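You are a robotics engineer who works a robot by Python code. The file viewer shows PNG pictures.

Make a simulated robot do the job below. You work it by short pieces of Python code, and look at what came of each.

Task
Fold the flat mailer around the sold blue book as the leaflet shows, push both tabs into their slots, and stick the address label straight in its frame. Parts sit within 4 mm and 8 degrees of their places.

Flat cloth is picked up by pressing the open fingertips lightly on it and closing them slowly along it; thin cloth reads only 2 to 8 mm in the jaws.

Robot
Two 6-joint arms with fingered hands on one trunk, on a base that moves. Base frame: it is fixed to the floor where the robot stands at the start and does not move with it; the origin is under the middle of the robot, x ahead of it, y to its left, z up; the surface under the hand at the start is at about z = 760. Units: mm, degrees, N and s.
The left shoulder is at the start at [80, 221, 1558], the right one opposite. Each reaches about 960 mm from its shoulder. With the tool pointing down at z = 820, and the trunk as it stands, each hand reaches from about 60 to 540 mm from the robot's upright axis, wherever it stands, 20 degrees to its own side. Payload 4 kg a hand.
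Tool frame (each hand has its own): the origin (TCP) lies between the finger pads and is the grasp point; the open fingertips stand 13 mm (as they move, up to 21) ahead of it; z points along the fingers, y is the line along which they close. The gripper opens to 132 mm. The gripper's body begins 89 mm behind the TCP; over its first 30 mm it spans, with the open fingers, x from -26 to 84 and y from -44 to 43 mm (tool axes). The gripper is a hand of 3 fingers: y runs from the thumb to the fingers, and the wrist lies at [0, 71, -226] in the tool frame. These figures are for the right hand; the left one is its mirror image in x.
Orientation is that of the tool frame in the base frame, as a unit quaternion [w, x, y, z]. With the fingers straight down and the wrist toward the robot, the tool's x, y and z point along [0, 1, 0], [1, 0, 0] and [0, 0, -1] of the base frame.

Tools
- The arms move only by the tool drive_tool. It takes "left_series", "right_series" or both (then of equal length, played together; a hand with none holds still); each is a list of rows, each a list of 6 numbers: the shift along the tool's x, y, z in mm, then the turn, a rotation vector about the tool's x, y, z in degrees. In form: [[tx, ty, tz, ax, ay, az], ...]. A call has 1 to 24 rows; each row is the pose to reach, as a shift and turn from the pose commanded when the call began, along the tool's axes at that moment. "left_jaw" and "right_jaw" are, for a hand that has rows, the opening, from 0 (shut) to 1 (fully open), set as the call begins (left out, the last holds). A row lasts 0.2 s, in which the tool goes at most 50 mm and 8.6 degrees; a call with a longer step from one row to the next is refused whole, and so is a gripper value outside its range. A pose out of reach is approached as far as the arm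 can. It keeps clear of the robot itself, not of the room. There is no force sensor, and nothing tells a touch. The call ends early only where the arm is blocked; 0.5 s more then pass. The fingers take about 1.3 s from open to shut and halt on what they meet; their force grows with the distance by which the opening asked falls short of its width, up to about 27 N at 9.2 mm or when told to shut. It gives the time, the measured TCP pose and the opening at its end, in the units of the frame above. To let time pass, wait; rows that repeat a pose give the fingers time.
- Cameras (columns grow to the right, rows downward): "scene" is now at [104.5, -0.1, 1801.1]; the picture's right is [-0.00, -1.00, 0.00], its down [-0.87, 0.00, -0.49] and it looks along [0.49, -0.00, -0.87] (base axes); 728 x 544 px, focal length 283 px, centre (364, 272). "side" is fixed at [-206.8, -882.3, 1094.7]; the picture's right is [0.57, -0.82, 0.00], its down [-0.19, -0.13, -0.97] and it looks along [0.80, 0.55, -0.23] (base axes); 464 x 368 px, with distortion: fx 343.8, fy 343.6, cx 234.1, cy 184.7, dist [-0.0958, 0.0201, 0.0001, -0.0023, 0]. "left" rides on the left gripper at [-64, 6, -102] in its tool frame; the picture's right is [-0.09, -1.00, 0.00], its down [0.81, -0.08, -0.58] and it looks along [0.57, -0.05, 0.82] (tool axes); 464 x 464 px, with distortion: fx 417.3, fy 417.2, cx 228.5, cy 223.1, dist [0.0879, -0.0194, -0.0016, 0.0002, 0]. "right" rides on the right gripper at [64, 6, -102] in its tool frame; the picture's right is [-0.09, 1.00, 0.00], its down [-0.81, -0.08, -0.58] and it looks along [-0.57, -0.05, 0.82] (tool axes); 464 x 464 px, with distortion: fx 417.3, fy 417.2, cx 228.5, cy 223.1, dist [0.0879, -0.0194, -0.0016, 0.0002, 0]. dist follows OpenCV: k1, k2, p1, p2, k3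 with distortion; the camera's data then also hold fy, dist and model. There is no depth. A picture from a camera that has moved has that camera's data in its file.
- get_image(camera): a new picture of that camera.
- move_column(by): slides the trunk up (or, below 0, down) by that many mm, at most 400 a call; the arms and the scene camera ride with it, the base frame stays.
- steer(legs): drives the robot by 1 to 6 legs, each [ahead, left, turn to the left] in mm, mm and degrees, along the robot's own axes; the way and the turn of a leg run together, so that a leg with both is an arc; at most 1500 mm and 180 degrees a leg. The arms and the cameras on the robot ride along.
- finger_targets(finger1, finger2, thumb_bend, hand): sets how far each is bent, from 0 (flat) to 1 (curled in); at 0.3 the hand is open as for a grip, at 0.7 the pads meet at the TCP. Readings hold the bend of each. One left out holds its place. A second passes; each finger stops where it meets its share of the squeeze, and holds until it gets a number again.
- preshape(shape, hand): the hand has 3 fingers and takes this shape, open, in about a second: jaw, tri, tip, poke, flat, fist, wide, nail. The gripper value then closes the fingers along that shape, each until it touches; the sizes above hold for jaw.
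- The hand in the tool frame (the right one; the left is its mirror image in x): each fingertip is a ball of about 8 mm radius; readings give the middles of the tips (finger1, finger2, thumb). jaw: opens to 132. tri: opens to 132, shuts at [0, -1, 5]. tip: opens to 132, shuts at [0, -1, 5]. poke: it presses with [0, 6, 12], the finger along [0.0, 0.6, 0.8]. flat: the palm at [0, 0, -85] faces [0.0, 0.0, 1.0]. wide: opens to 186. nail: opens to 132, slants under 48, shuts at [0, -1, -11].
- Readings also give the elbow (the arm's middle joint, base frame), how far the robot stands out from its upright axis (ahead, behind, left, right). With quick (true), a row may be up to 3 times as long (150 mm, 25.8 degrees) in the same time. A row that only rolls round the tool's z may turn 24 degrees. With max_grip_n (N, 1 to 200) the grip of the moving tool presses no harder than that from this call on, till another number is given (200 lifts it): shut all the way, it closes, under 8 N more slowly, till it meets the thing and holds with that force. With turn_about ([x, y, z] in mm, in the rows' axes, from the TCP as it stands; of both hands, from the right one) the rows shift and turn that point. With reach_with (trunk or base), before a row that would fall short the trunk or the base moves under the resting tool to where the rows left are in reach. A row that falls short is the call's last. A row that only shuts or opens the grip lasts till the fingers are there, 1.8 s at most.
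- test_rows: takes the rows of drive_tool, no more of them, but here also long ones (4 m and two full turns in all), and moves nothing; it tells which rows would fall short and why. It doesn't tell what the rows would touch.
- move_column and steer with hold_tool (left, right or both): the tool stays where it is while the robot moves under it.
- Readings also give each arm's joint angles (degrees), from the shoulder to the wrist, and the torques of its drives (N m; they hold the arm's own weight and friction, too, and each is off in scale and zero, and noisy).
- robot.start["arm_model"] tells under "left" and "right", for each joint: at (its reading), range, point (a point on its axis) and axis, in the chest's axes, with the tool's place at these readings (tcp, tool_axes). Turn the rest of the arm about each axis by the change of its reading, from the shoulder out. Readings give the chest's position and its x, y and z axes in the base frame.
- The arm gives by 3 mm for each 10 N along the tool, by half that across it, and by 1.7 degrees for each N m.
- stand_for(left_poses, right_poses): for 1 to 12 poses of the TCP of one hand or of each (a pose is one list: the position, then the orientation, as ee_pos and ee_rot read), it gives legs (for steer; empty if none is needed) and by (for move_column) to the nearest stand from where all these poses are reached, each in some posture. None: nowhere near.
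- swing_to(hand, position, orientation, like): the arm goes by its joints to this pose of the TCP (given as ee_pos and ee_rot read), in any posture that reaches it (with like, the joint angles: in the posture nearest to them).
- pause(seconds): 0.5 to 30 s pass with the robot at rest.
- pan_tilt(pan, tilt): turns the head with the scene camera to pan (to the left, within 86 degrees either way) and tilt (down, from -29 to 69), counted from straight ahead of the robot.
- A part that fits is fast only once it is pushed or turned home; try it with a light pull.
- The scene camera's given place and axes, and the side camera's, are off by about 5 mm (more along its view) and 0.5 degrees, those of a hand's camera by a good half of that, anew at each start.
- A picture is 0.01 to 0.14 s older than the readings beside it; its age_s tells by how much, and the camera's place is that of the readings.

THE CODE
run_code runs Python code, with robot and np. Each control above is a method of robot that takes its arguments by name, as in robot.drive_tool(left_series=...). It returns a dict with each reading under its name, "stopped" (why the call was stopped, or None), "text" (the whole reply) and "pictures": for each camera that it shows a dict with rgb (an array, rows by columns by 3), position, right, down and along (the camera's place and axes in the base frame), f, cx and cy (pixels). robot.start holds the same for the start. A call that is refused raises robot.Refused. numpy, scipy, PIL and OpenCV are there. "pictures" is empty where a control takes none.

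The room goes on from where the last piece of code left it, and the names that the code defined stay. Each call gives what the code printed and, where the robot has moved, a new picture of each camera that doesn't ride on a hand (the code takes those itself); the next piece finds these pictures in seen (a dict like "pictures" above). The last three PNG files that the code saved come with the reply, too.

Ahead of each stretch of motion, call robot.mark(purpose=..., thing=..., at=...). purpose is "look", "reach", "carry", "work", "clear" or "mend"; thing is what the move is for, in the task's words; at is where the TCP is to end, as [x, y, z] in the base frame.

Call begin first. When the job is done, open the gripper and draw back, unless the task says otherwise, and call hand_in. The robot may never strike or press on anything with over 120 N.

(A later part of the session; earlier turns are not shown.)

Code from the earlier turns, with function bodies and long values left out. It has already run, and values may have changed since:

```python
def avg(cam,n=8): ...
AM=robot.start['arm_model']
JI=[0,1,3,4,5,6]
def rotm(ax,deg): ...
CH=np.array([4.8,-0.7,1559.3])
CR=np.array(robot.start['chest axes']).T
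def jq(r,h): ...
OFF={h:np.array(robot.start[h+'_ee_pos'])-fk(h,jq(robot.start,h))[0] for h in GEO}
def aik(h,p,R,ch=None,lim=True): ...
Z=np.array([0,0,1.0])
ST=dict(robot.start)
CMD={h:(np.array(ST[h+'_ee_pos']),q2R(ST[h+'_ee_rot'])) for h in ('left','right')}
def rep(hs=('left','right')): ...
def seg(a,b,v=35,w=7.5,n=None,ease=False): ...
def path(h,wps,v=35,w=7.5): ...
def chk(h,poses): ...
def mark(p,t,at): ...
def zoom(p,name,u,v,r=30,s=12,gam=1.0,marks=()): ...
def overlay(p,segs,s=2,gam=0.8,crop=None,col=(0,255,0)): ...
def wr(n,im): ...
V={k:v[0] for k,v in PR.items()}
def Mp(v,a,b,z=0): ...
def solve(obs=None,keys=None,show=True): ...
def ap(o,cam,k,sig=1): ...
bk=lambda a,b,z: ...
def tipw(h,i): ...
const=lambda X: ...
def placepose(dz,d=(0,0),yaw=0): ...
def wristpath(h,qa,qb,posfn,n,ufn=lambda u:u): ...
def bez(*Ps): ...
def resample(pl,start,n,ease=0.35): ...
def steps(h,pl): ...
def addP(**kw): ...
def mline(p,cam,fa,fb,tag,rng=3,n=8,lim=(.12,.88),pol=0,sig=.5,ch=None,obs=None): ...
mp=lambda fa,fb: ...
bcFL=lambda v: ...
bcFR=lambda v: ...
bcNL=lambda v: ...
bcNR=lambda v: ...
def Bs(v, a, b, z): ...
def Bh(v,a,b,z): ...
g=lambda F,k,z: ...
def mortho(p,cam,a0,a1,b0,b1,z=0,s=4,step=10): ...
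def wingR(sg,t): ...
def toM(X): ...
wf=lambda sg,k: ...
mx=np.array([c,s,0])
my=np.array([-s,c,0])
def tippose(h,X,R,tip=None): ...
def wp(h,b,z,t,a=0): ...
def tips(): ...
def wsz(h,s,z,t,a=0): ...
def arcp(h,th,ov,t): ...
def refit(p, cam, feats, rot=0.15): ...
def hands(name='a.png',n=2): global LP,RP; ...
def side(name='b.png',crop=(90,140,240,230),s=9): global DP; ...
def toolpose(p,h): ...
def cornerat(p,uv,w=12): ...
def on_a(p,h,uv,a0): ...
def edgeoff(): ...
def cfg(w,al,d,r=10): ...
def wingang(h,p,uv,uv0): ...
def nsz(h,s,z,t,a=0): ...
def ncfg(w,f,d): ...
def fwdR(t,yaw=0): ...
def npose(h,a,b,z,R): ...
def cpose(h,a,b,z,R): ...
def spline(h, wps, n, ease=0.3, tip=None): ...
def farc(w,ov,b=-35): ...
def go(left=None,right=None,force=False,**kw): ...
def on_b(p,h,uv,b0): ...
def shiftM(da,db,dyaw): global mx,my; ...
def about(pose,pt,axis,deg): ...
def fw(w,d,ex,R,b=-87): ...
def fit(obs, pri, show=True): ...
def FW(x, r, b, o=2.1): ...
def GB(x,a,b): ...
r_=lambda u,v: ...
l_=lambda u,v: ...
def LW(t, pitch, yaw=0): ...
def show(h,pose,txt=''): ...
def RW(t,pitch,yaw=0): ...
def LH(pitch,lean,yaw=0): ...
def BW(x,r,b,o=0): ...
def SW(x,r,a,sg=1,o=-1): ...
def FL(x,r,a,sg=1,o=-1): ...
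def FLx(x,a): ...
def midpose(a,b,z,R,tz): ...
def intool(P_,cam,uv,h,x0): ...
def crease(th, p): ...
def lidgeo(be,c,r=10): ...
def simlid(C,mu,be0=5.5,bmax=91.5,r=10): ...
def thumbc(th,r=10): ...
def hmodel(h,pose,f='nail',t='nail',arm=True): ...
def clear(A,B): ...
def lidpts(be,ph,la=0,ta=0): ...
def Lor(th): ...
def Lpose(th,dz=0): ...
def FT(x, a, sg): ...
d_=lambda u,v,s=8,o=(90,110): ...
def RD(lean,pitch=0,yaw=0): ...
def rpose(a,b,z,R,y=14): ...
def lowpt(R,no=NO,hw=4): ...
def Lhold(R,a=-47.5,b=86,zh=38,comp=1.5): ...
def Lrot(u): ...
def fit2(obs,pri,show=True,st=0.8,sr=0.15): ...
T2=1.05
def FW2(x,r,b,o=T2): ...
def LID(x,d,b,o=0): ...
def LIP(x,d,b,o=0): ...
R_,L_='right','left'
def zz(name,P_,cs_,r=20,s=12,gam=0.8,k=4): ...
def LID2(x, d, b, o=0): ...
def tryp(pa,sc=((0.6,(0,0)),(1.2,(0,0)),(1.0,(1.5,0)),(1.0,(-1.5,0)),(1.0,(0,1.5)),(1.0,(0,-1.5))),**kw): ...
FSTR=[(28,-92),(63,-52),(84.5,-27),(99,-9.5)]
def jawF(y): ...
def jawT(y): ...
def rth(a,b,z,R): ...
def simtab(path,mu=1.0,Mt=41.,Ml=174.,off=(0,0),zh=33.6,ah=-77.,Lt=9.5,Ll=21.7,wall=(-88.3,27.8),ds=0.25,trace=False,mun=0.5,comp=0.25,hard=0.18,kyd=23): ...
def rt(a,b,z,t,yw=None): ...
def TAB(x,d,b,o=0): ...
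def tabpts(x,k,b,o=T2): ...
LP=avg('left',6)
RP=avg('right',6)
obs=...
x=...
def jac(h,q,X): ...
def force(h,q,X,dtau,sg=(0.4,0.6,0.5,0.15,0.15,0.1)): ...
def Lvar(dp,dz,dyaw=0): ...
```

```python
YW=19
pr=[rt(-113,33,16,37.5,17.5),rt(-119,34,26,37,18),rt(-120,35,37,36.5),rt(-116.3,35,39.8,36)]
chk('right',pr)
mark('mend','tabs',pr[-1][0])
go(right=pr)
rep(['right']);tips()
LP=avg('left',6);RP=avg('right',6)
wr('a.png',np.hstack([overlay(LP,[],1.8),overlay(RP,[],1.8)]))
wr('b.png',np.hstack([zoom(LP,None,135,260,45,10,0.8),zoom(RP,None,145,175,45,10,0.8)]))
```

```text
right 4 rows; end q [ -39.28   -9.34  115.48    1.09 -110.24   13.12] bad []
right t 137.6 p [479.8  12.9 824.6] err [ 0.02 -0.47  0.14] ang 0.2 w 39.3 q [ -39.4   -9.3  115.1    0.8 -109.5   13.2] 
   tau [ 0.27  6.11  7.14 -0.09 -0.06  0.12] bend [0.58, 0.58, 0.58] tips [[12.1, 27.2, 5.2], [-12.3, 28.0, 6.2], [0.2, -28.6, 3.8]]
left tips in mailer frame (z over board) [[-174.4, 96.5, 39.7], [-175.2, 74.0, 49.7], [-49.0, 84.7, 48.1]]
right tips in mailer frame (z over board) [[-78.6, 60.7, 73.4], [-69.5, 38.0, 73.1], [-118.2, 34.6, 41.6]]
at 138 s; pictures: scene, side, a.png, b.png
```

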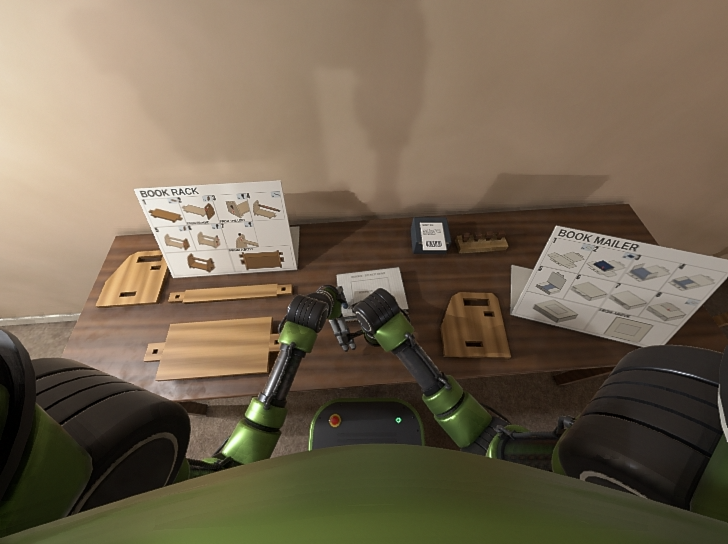

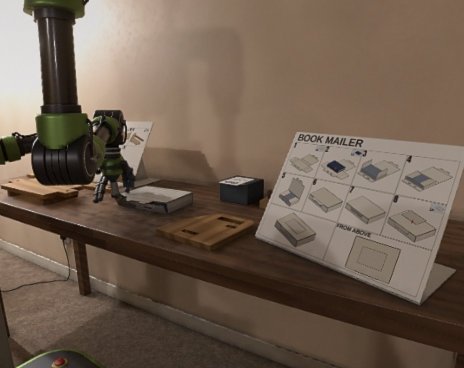

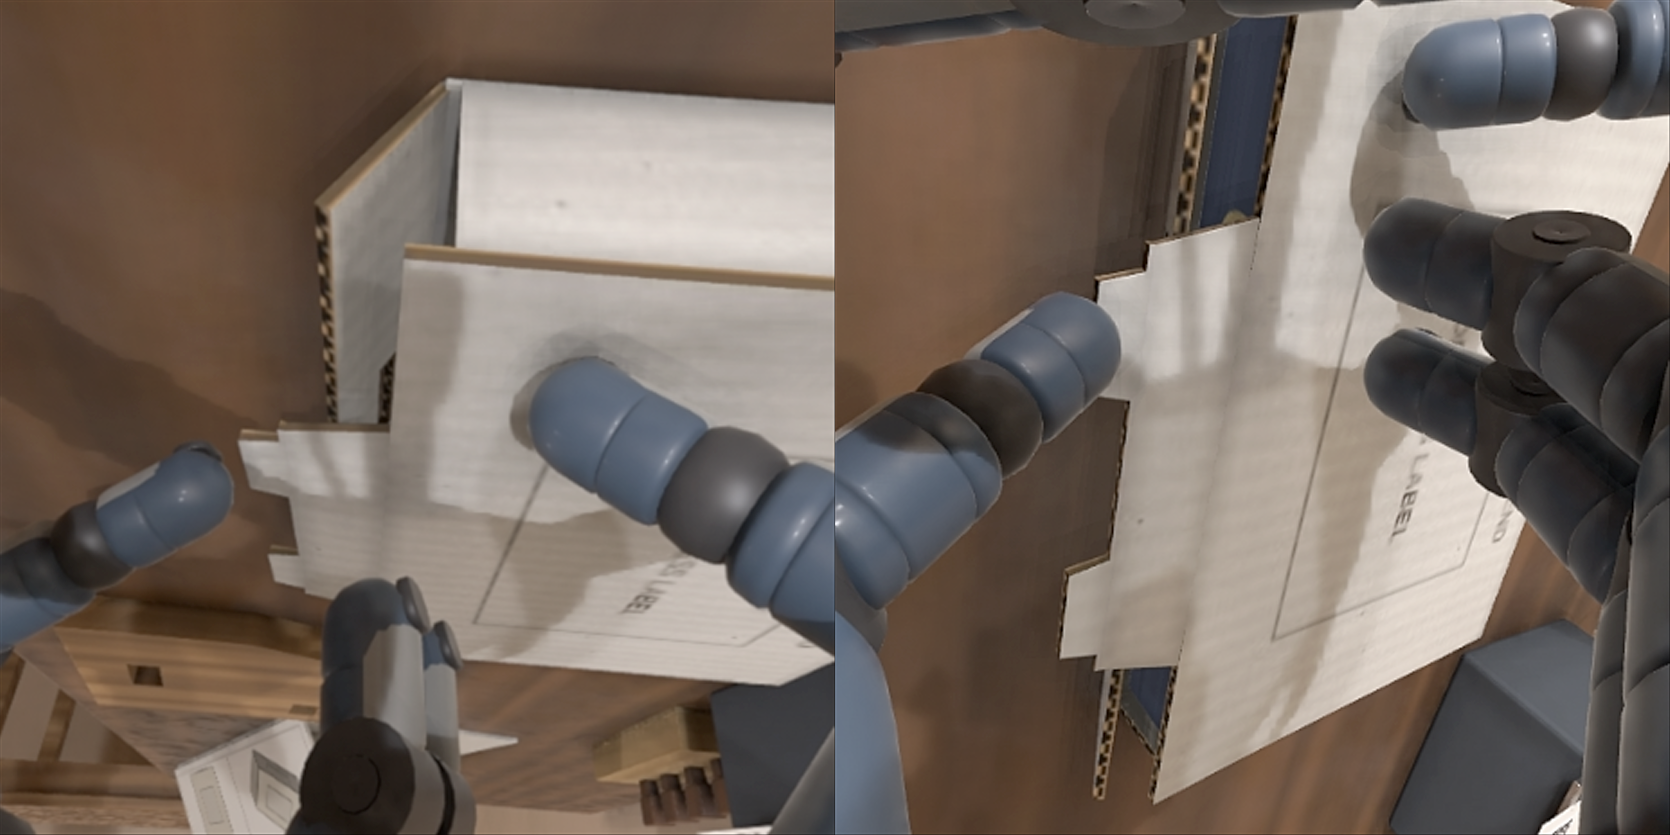

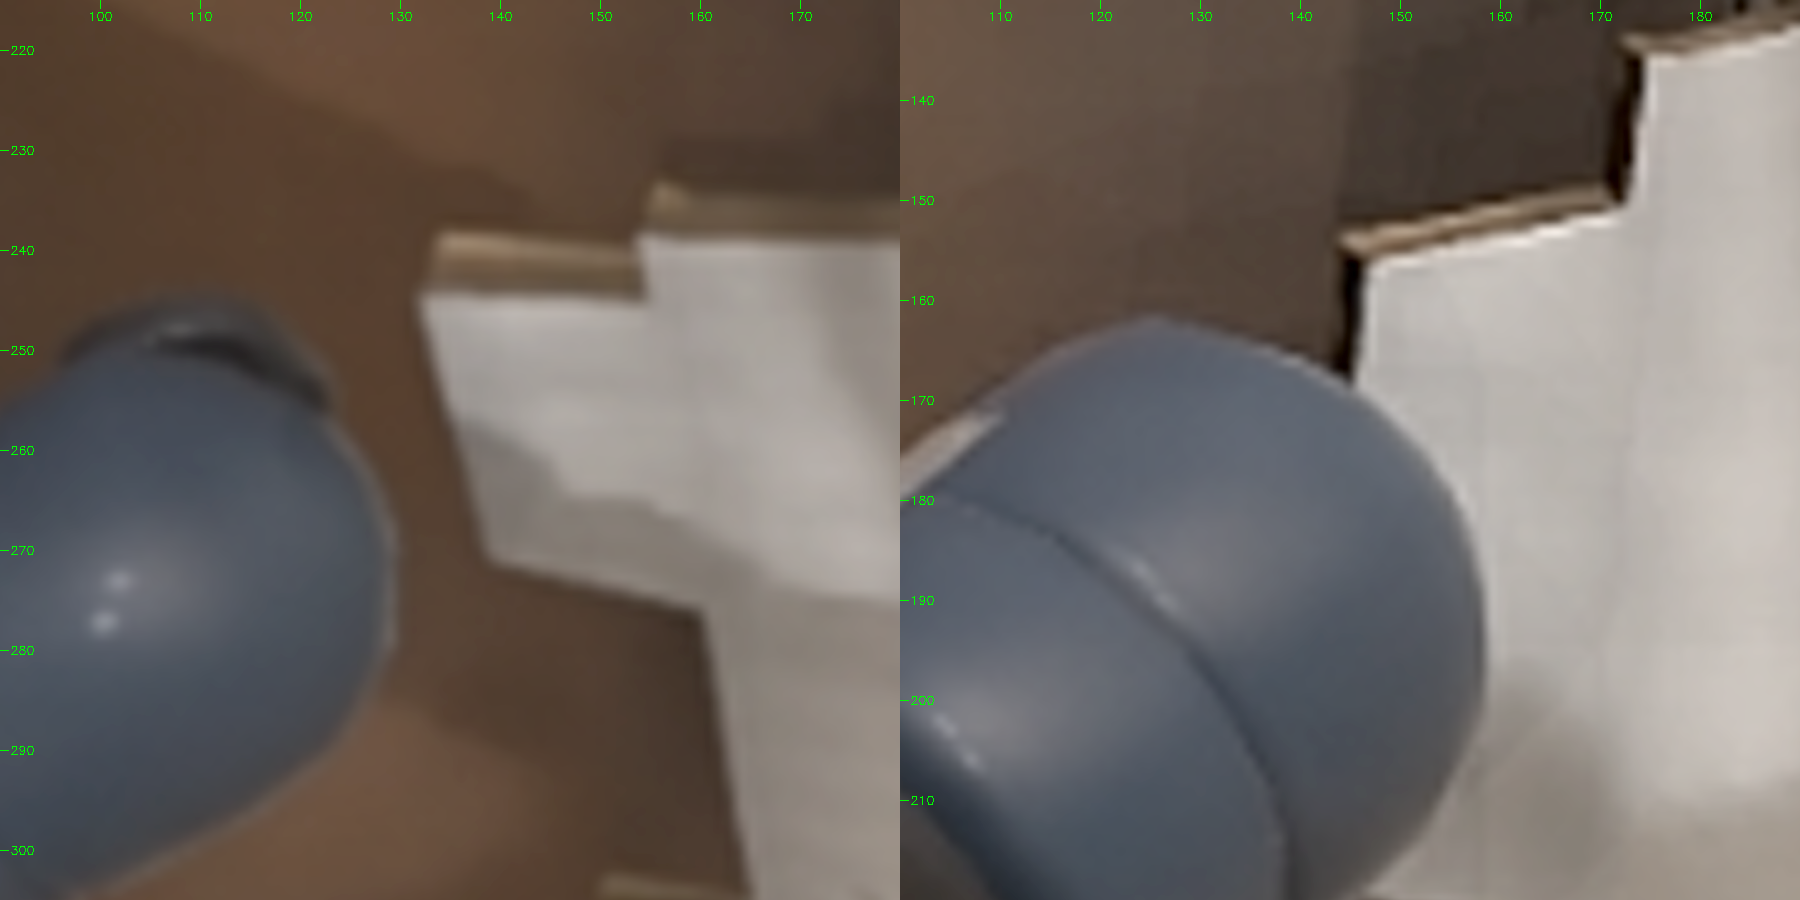

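```python
def ob(uv,b): return on_b(LP,'left',uv,b)[[0,2]].round(1)
print('ball',ob((105.5,274),34.7),'tip',ob((131.7,244.3),43.1),ob((138.7,271.3),20.7),'nail tip',ob((122.5,254),34.7),'nail low',ob((112,244.5),34.7),'lid edge',ob((216.3,240.3),56.2))
```

```text
ball [-118.    41.4] tip [-108.8   32.6] [-108.8   32.8] nail tip [-113.4   32.6] nail low [-118.2   28.7] lid edge [-77.7  35.9]
at 138 s; pictures: none, as the robot has not moved
```

```python
BIAS=np.array([-0.3,0,0.2])
pr=[rt(-116.0,35,38.2,36),rt(-114.8,35,33.5,36),rt(-113,35,27.5,36),rt(-111,35,22,36),rt(-109,35,17,36)]
pl=[Lvar(2*i,-1.6*i) for i in range(1,6)]
mark('work','tabs',pr[-1][0])
tauR0=np.array([0.3,5.75,7.45,-0.07,0.05,0.1]);tauL0=np.array([2.3,4.8,7.8,0.35,0.7,0.3])
def forces():
    for h,t0,i in (('right',tauR0,2),('left',tauL0,2)):
        force(h,jq(ST,h),tipw(h,i),np.array(ST[h+'_joint torques'])[JI]-t0)
def look(c1=(165,235),c2=(165,165)):
    global LP,RP
    LP=avg('left',6);RP=avg('right',6)
    wr('a.png',np.hstack([overlay(LP,[],1.8),overlay(RP,[],1.8)]))
    wr('b.png',np.hstack([zoom(LP,None,*c1,55,8,0.8),zoom(RP,None,*c2,55,8,0.8)]))
go(left=pl,right=pr)
rep();tips();forces();look()
```

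```text
left t 139.2 p [500.8  53.9 798. ] err [ 7.73 -1.35 17.  ] ang 2.6 w 108.2 q [ -15.9  -11.8  111.7    5.6  -64.3 -149.1] 
   tau [  1.96 -10.4   -7.47  -1.48  -4.    -0.66] bend [0.06, 0.05, 0.48] tips [[-11.7, 98.8, -8.7], [12.9, 99.1, -9.4], [0.3, -23.9, -18.7]]
right t 139.2 p [489.7  15.4 801. ] err [1.2  0.88 0.74] ang 0.2 w 39.5 q [ -38.6   -8.5  110.2    0.7 -105.5   12.4] 
   tau [-0.28  6.01  7.71 -0.02  0.09  0.12] bend [0.58, 0.58, 0.58] tips [[12.1, 27.2, 5.2], [-12.3, 28.0, 6.2], [0.2, -28.6, 3.8]]
left tips in mailer frame (z over board) [[-168.3, 96.1, 55.9], [-167.5, 73.7, 65.9], [-45.4, 85.2, 47.8]]
right tips in mailer frame (z over board) [[-68.5, 61.9, 49.8], [-59.4, 39.2, 49.5], [-108.0, 35.7, 18.0]]
force on the hand (a,b,z) [ 0.3 -0.4 -0.7] resid [-0.41 -0.   -0.02 -0.06  0.01  0.05]
force on the hand (a,b,z) [ 7.9 -4.5 30.9] resid [-0.21  1.78 -0.48 -0.09 -0.27  0.06]
at 139 s; pictures: scene, side, a.png, b.png
```

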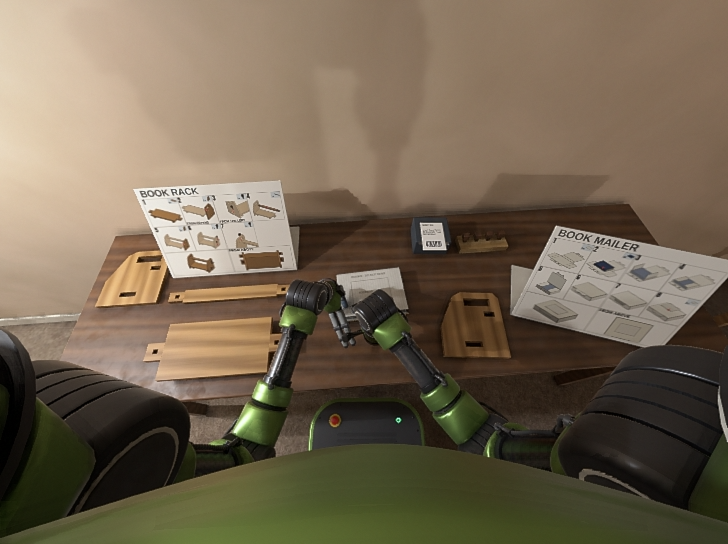

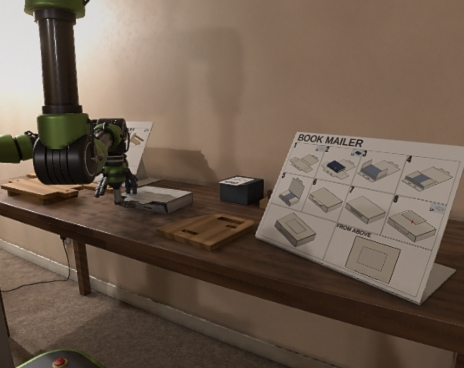

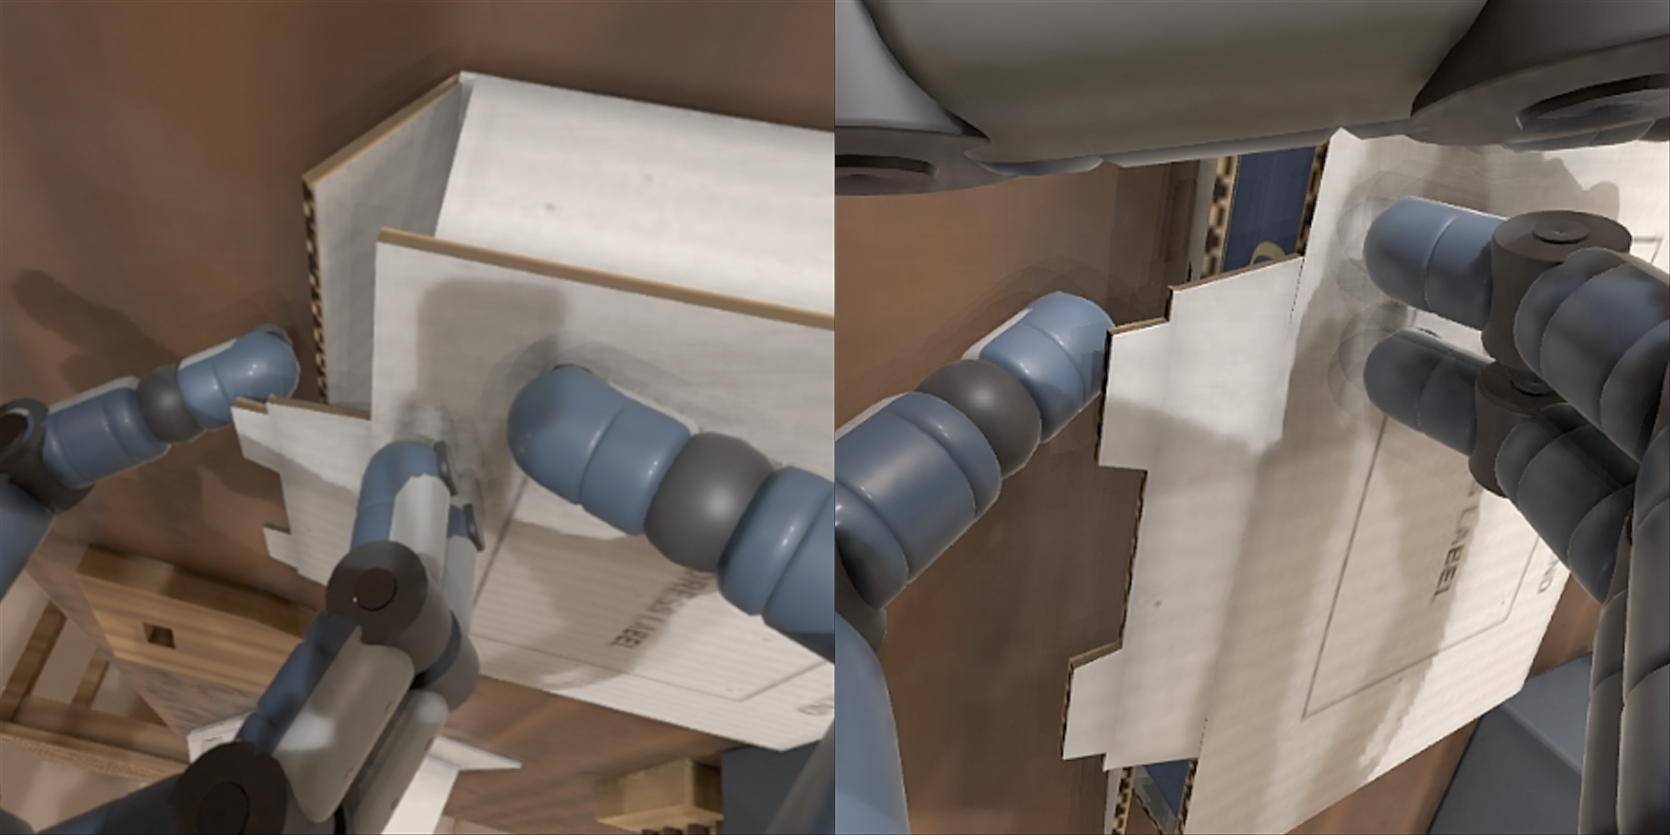

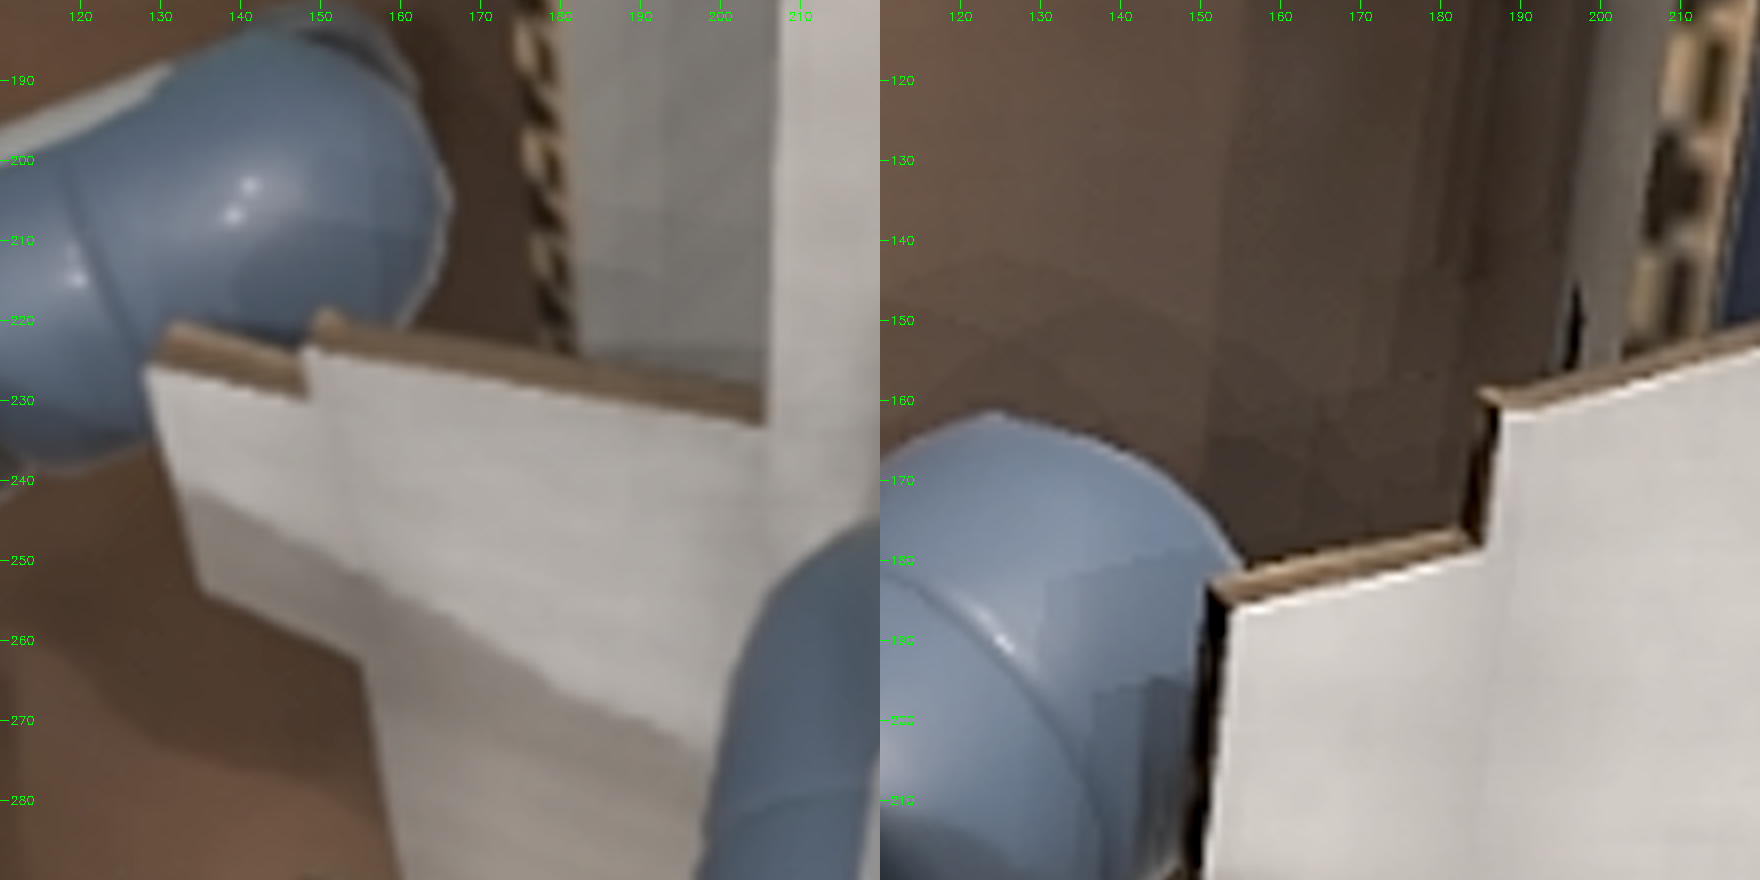

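```python
print('tip',ob((128,226),43.1),ob((135,254),20.7),'lid edge',ob((206,233.3),56.2),'ball',ob((143.5,207),35.5))
YW=21
pr=[rt(-117,35,23,36,20),rt(-120,35,33,36),rt(-118,35,39.2,36),rt(-114.5,35,39.2,36),rt(-111.8,35,38.8,36)]
chk('right',pr)
mark('mend','tabs',pr[-1][0])
go(right=pr)
rep(['right']);tips();forces();look((140,235),(150,175))
```

```text
tip [-109.5   32.3] [-109.7   32.3] lid edge [-78.5  35.9] ball [-109.1   17.8]
right 5 rows; end q [ -38.45   -8.7   114.45    0.86 -109.87   10.21] bad []
right t 140.9 p [485.3  14.  821.4] err [-0.1  -0.78 -0.66] ang 0.1 w 40.4 q [ -38.4   -8.6  113.9    0.8 -109.2   10.3] 
   tau [ 1.44  7.41  7.77 -0.5   0.35  0.25] bend [0.58, 0.58, 0.57] tips [[12.1, 27.2, 5.2], [-12.6, 28.8, 5.5], [-0.2, -30.1, 4.1]]
left tips in mailer frame (z over board) [[-168.7, 96.3, 56.1], [-167.9, 73.9, 66.2], [-46.2, 84.9, 47.1]]
right tips in mailer frame (z over board) [[-73.7, 61.7, 70.2], [-63.5, 39.2, 70.8], [-113.2, 33.5, 37.3]]
force on the hand (a,b,z) [-2.2  1.1 -0.9] resid [ 0.37  0.59 -0.28  0.09 -0.06  0.02]
force on the hand (a,b,z) [ 7.5 -4.  31.6] resid [-0.32  1.47 -0.35 -0.14 -0.24  0.1 ]
at 141 s; pictures: scene, side, a.png, b.png
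```

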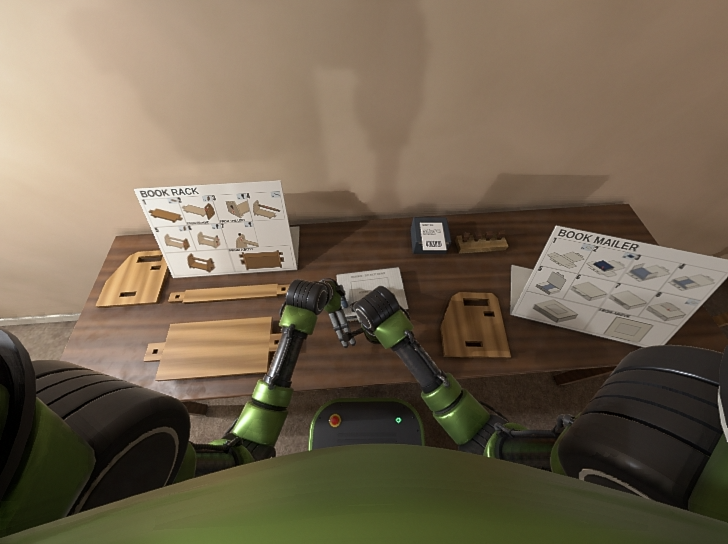

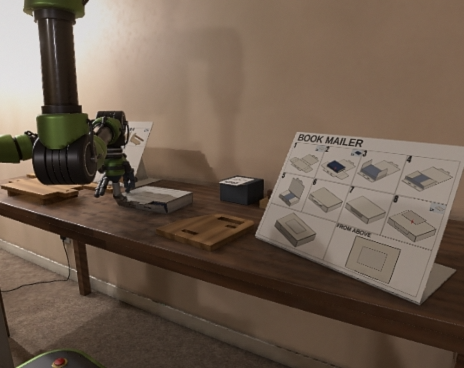

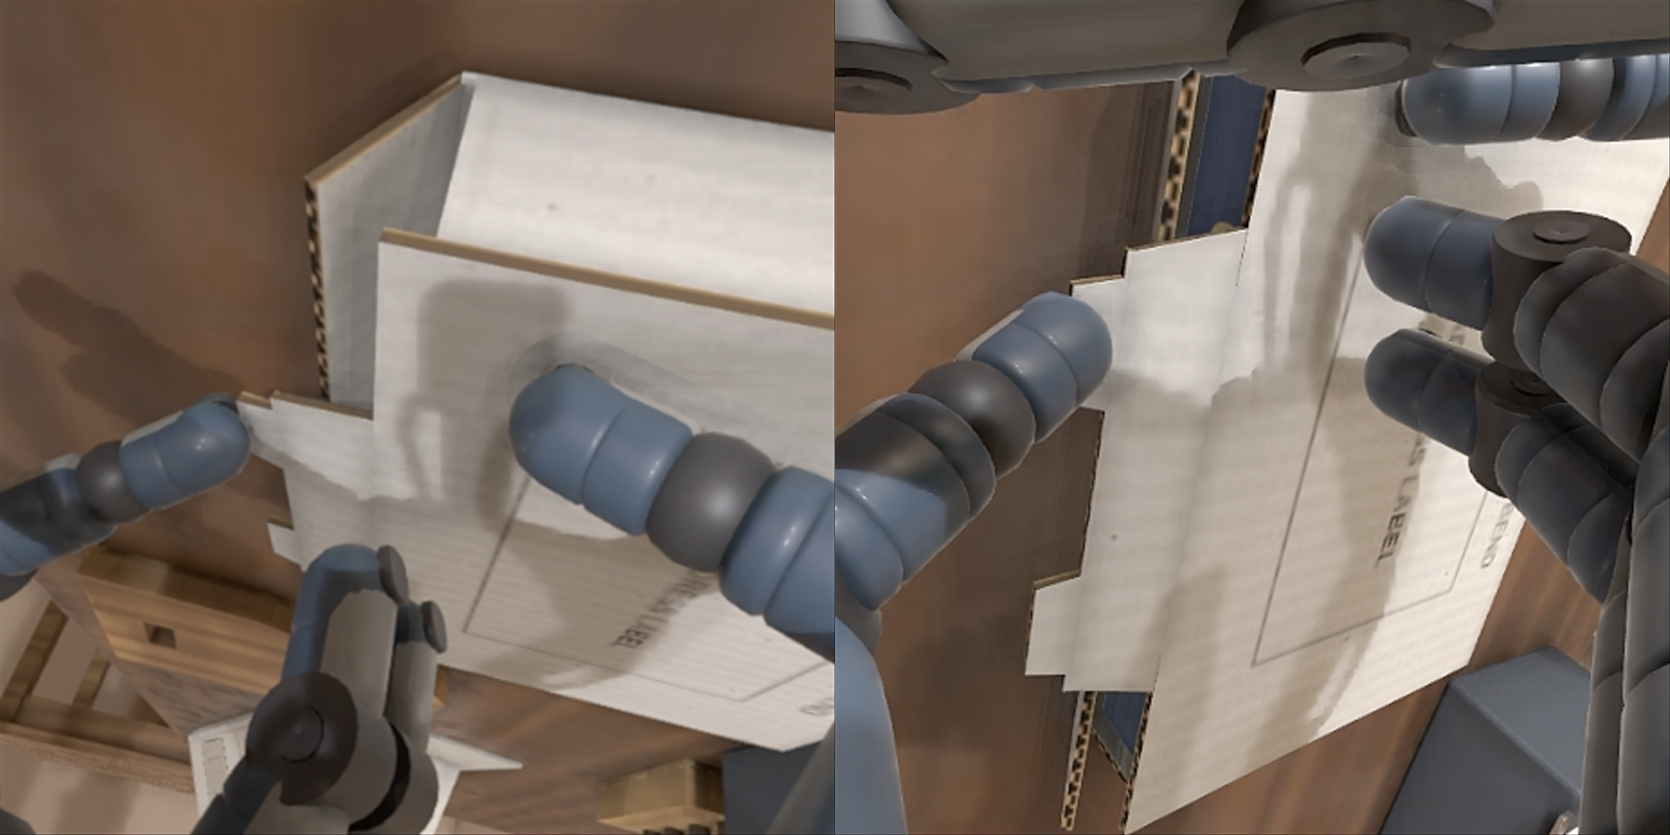

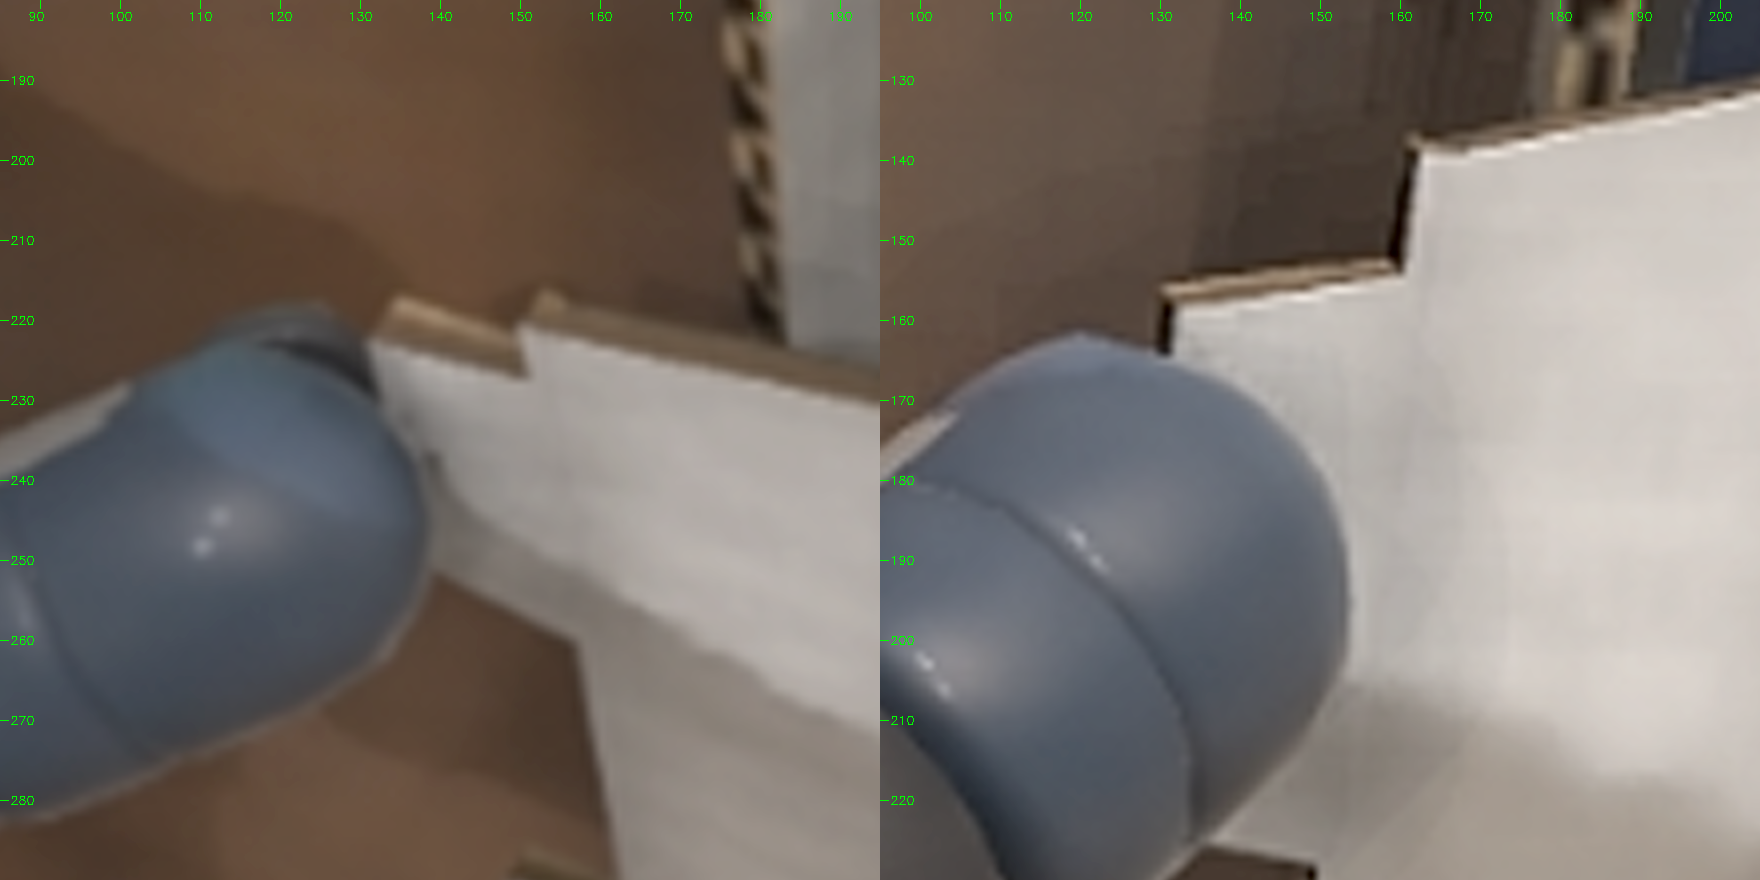

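```python
import inspect, time
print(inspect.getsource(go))
look((125,235),(165,165))
side('c.png')
rep();tips();forces()
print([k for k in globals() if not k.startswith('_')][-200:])
```

```text
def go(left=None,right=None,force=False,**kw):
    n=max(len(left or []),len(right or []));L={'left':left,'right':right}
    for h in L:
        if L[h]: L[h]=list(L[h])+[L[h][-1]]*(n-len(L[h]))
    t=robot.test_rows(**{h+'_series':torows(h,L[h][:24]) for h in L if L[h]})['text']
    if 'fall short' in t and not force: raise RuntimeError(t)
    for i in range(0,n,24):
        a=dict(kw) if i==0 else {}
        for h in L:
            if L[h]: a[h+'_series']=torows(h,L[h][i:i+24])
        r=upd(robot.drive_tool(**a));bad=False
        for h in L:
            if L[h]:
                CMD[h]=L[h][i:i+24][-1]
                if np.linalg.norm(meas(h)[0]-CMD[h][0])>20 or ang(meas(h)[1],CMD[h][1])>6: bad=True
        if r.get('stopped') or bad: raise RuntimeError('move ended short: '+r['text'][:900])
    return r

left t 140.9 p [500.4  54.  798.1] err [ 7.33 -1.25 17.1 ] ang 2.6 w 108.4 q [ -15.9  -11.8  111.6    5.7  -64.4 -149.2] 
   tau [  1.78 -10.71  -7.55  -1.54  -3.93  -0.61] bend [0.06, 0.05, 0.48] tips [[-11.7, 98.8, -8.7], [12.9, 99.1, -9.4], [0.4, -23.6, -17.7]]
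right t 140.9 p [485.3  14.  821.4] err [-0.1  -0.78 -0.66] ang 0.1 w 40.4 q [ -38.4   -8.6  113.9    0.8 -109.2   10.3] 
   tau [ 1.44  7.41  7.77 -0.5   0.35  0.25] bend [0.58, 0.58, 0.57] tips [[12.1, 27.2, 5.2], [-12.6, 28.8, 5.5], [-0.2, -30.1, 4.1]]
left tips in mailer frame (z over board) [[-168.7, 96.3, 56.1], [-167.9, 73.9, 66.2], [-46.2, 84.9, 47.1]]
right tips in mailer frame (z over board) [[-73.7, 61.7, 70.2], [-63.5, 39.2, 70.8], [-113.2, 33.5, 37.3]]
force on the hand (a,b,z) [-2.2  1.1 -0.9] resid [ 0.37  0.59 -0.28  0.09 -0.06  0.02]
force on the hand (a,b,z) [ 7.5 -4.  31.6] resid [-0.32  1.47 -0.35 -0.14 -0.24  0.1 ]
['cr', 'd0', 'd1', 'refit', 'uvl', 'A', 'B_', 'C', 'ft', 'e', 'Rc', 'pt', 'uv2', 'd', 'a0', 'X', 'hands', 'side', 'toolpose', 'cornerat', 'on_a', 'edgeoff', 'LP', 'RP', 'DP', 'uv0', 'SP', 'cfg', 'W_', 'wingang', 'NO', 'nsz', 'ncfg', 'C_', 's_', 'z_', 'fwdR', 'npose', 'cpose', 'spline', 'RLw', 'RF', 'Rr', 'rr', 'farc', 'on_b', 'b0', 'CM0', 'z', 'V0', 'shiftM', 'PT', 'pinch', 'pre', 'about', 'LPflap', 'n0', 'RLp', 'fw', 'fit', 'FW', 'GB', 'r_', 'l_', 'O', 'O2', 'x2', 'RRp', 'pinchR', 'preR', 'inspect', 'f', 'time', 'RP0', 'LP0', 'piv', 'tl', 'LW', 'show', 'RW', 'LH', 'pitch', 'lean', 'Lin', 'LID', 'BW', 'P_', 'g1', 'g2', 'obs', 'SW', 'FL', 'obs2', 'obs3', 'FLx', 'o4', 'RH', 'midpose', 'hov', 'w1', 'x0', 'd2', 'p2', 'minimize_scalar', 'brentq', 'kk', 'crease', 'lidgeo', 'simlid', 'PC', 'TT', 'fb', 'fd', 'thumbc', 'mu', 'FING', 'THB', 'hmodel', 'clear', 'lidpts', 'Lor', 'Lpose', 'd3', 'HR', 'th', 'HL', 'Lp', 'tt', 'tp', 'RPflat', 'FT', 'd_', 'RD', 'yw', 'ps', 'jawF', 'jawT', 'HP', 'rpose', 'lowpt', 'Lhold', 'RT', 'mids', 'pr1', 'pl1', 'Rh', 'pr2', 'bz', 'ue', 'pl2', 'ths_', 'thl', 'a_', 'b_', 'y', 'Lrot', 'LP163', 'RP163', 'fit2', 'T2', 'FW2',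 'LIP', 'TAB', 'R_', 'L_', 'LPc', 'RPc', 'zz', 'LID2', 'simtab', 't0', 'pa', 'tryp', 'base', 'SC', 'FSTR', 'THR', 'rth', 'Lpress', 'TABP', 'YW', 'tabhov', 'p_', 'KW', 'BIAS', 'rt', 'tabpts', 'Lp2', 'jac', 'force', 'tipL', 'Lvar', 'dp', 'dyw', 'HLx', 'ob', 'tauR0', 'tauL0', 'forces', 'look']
at 141 s; pictures: a.png, b.png, c.png
```

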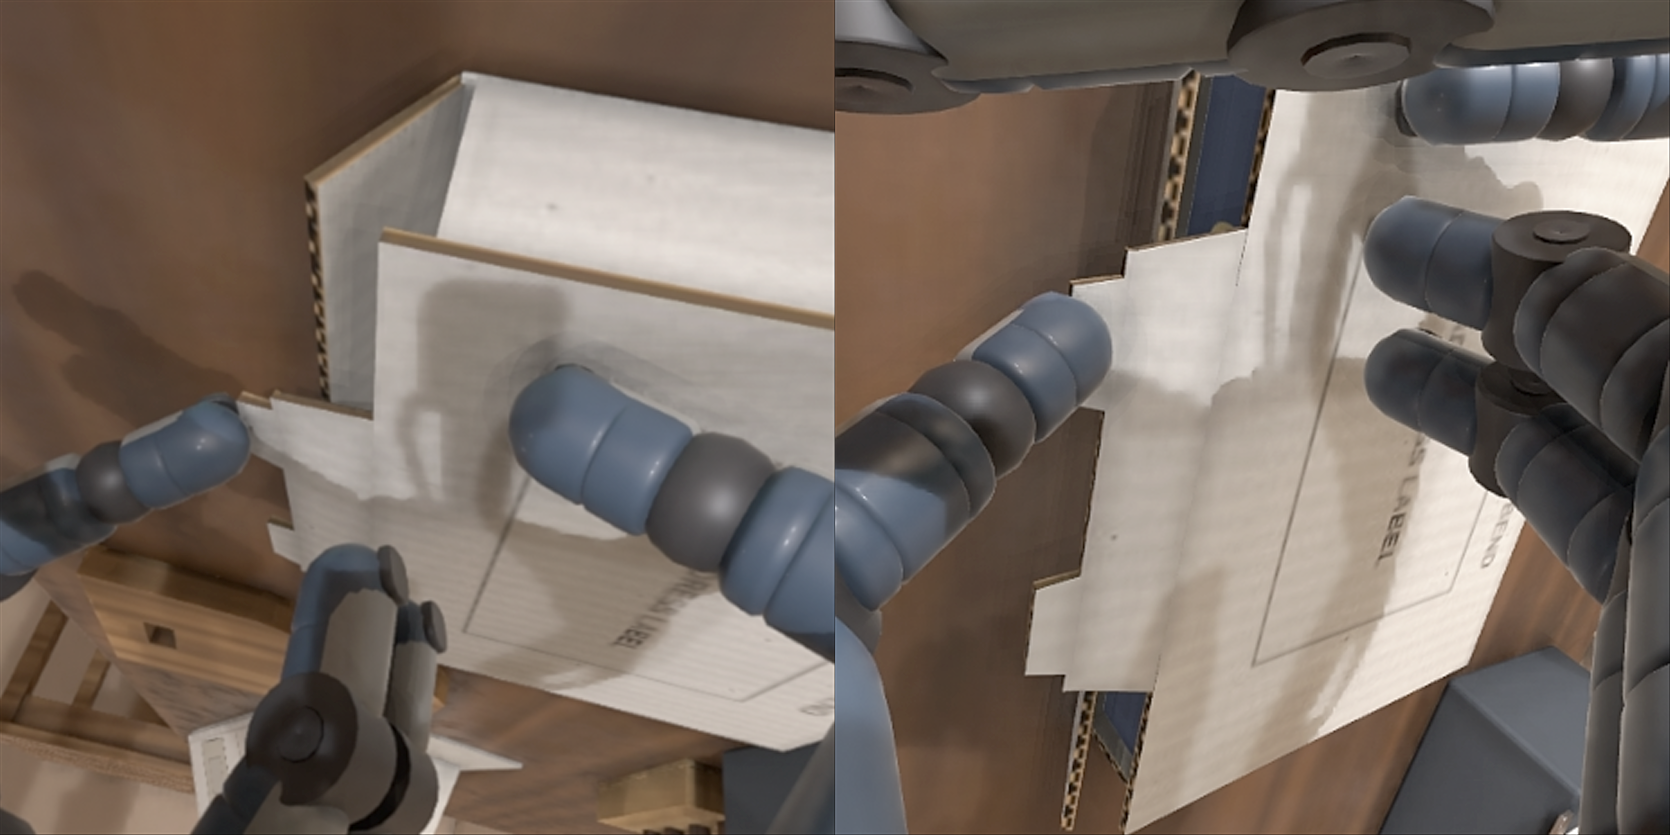

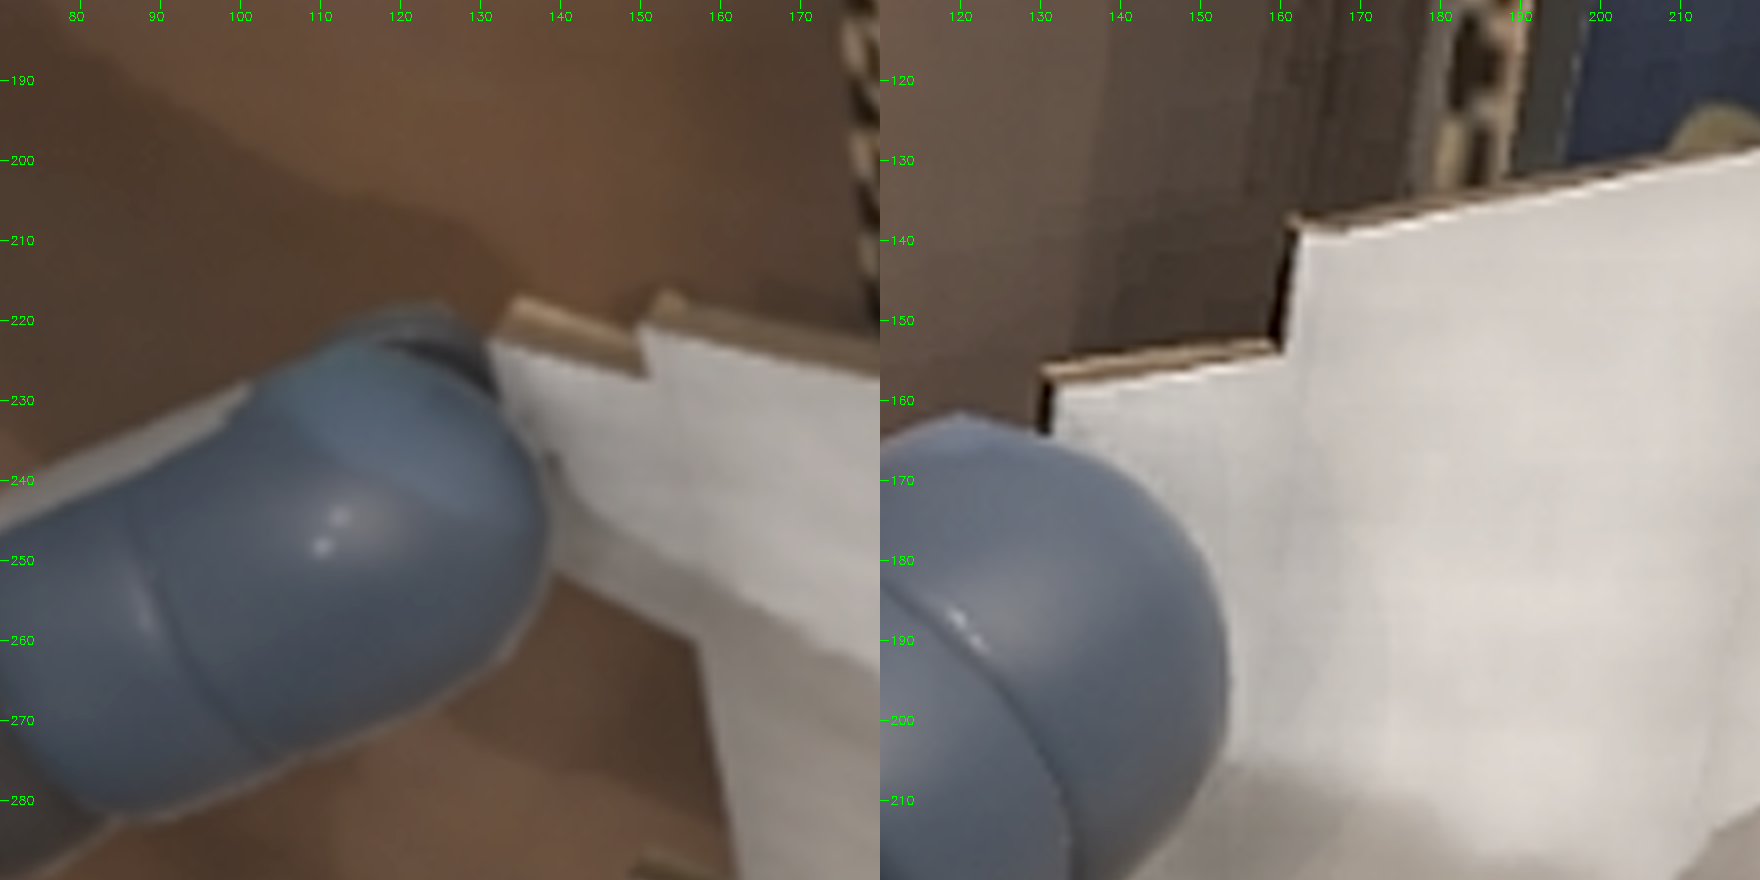

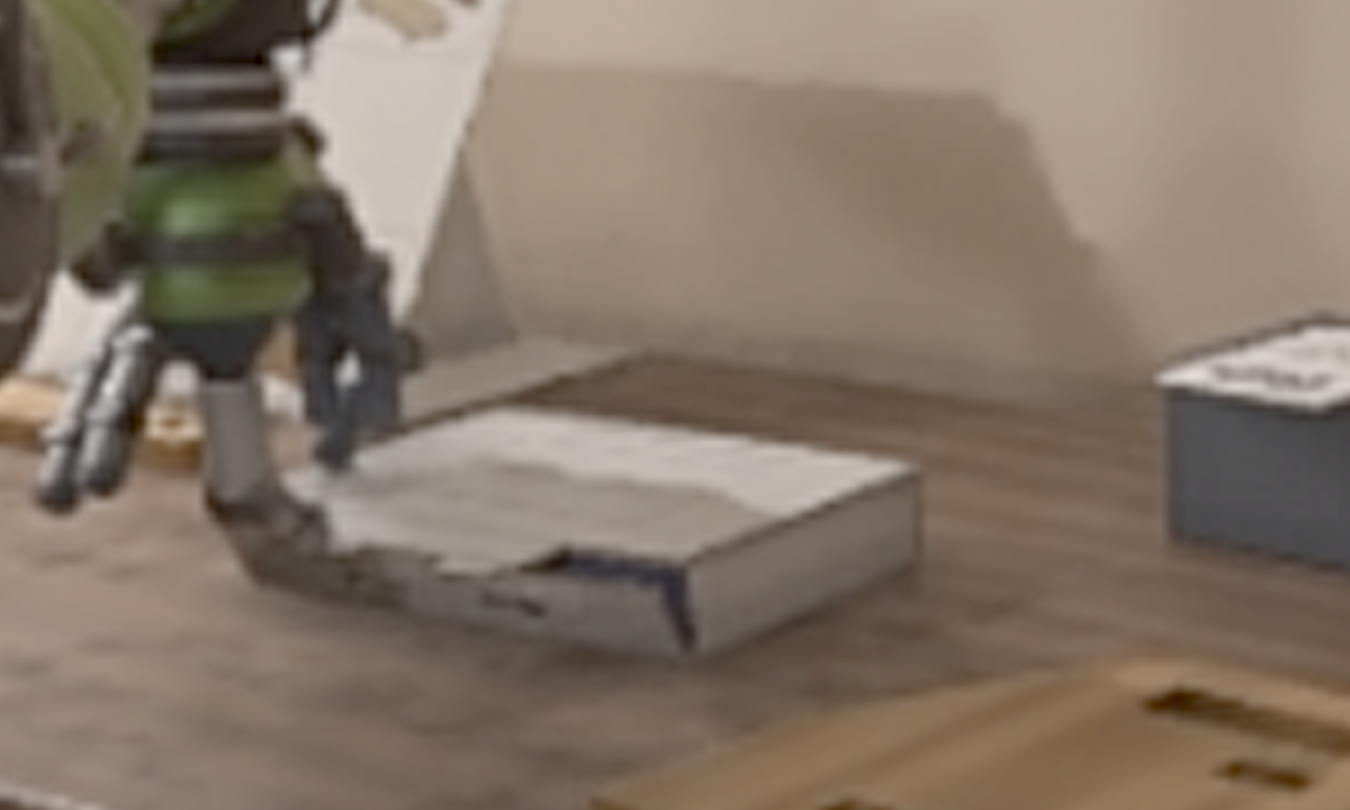

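```python
wps=[rt(-109.0,35,29.7,36),rt(-105.2,35,20.1,36)]
pr=path('right',wps,v=4)
pl=seg(CMD['left'],(CMD['left'][0]-Z*3,CMD['left'][1]),n=3)
mark('work','tabs of the mailer (crease them)',pr[-1][0])
go(left=pl,right=pr)
look((140,215),(150,180));tips();forces()
```

```text
Traceback (most recent call last):
  File "code122", line 5, in <module>
    go(left=pl,right=pr)
    ~~^^^^^^^^^^^^^^^^^^
  File "code46", line 18, in go
    if r.get('stopped') or bad: raise RuntimeError('move ended short: '+r['text'][:900])
                                ^^^^^^^^^^^^^^^^^^^^^^^^^^^^^^^^^^^^^^^^^^^^^^^^^^^^^^^^
RuntimeError: move ended short: time_s: 142.6
left_ee_pos: [500.0, 53.9, 797.3]
left_ee_rot: [0.194, 0.736, -0.643, 0.089]
left_grip_width: 108.1
left_shape: fingers
left_bend: [0.06, 0.05, 0.48]
left_fingertips: [[-11.7, 98.8, -8.7], [12.9, 99.1, -9.4], [0.3, -22.3, -19.4]]
left_joint angles: [-15.9, -11.7, 0.0, 111.2, 5.6, -63.8, -149.2]
left_joint torques: [1.43, -12.99, 1.65, -9.53, -1.49, -4.62, -0.76]
left_elbow: [127.1, 230.8, 994.0]
right_ee_pos: [487.0, 14.7, 808.0]
right_ee_rot: [0.155, 0.489, 0.818, 0.262]
right_grip_width: 39.6
right_shape: wide
right_bend: [0.58, 0.58, 0.58]
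right_fingertips: [[12.1, 27.2, 5.2], [-12.1, 27.8, 5.3], [-0.4, -28.0, 3.6]]
right_joint angles: [-37.8, -8.1, 0.0, 111.0, 1.0, -107.4, 9.7]
right_joint torques: [2.65, 8.42, 0.18, 5.48, -1.21, 1.61, 0.37]
right_elbow: [155.8, -228.1, 993.0]
left joints allow a turn about the tool's z of: [10.0, -80.0]
right joints allow a turn about
at 143 s; pictures: scene, side
```

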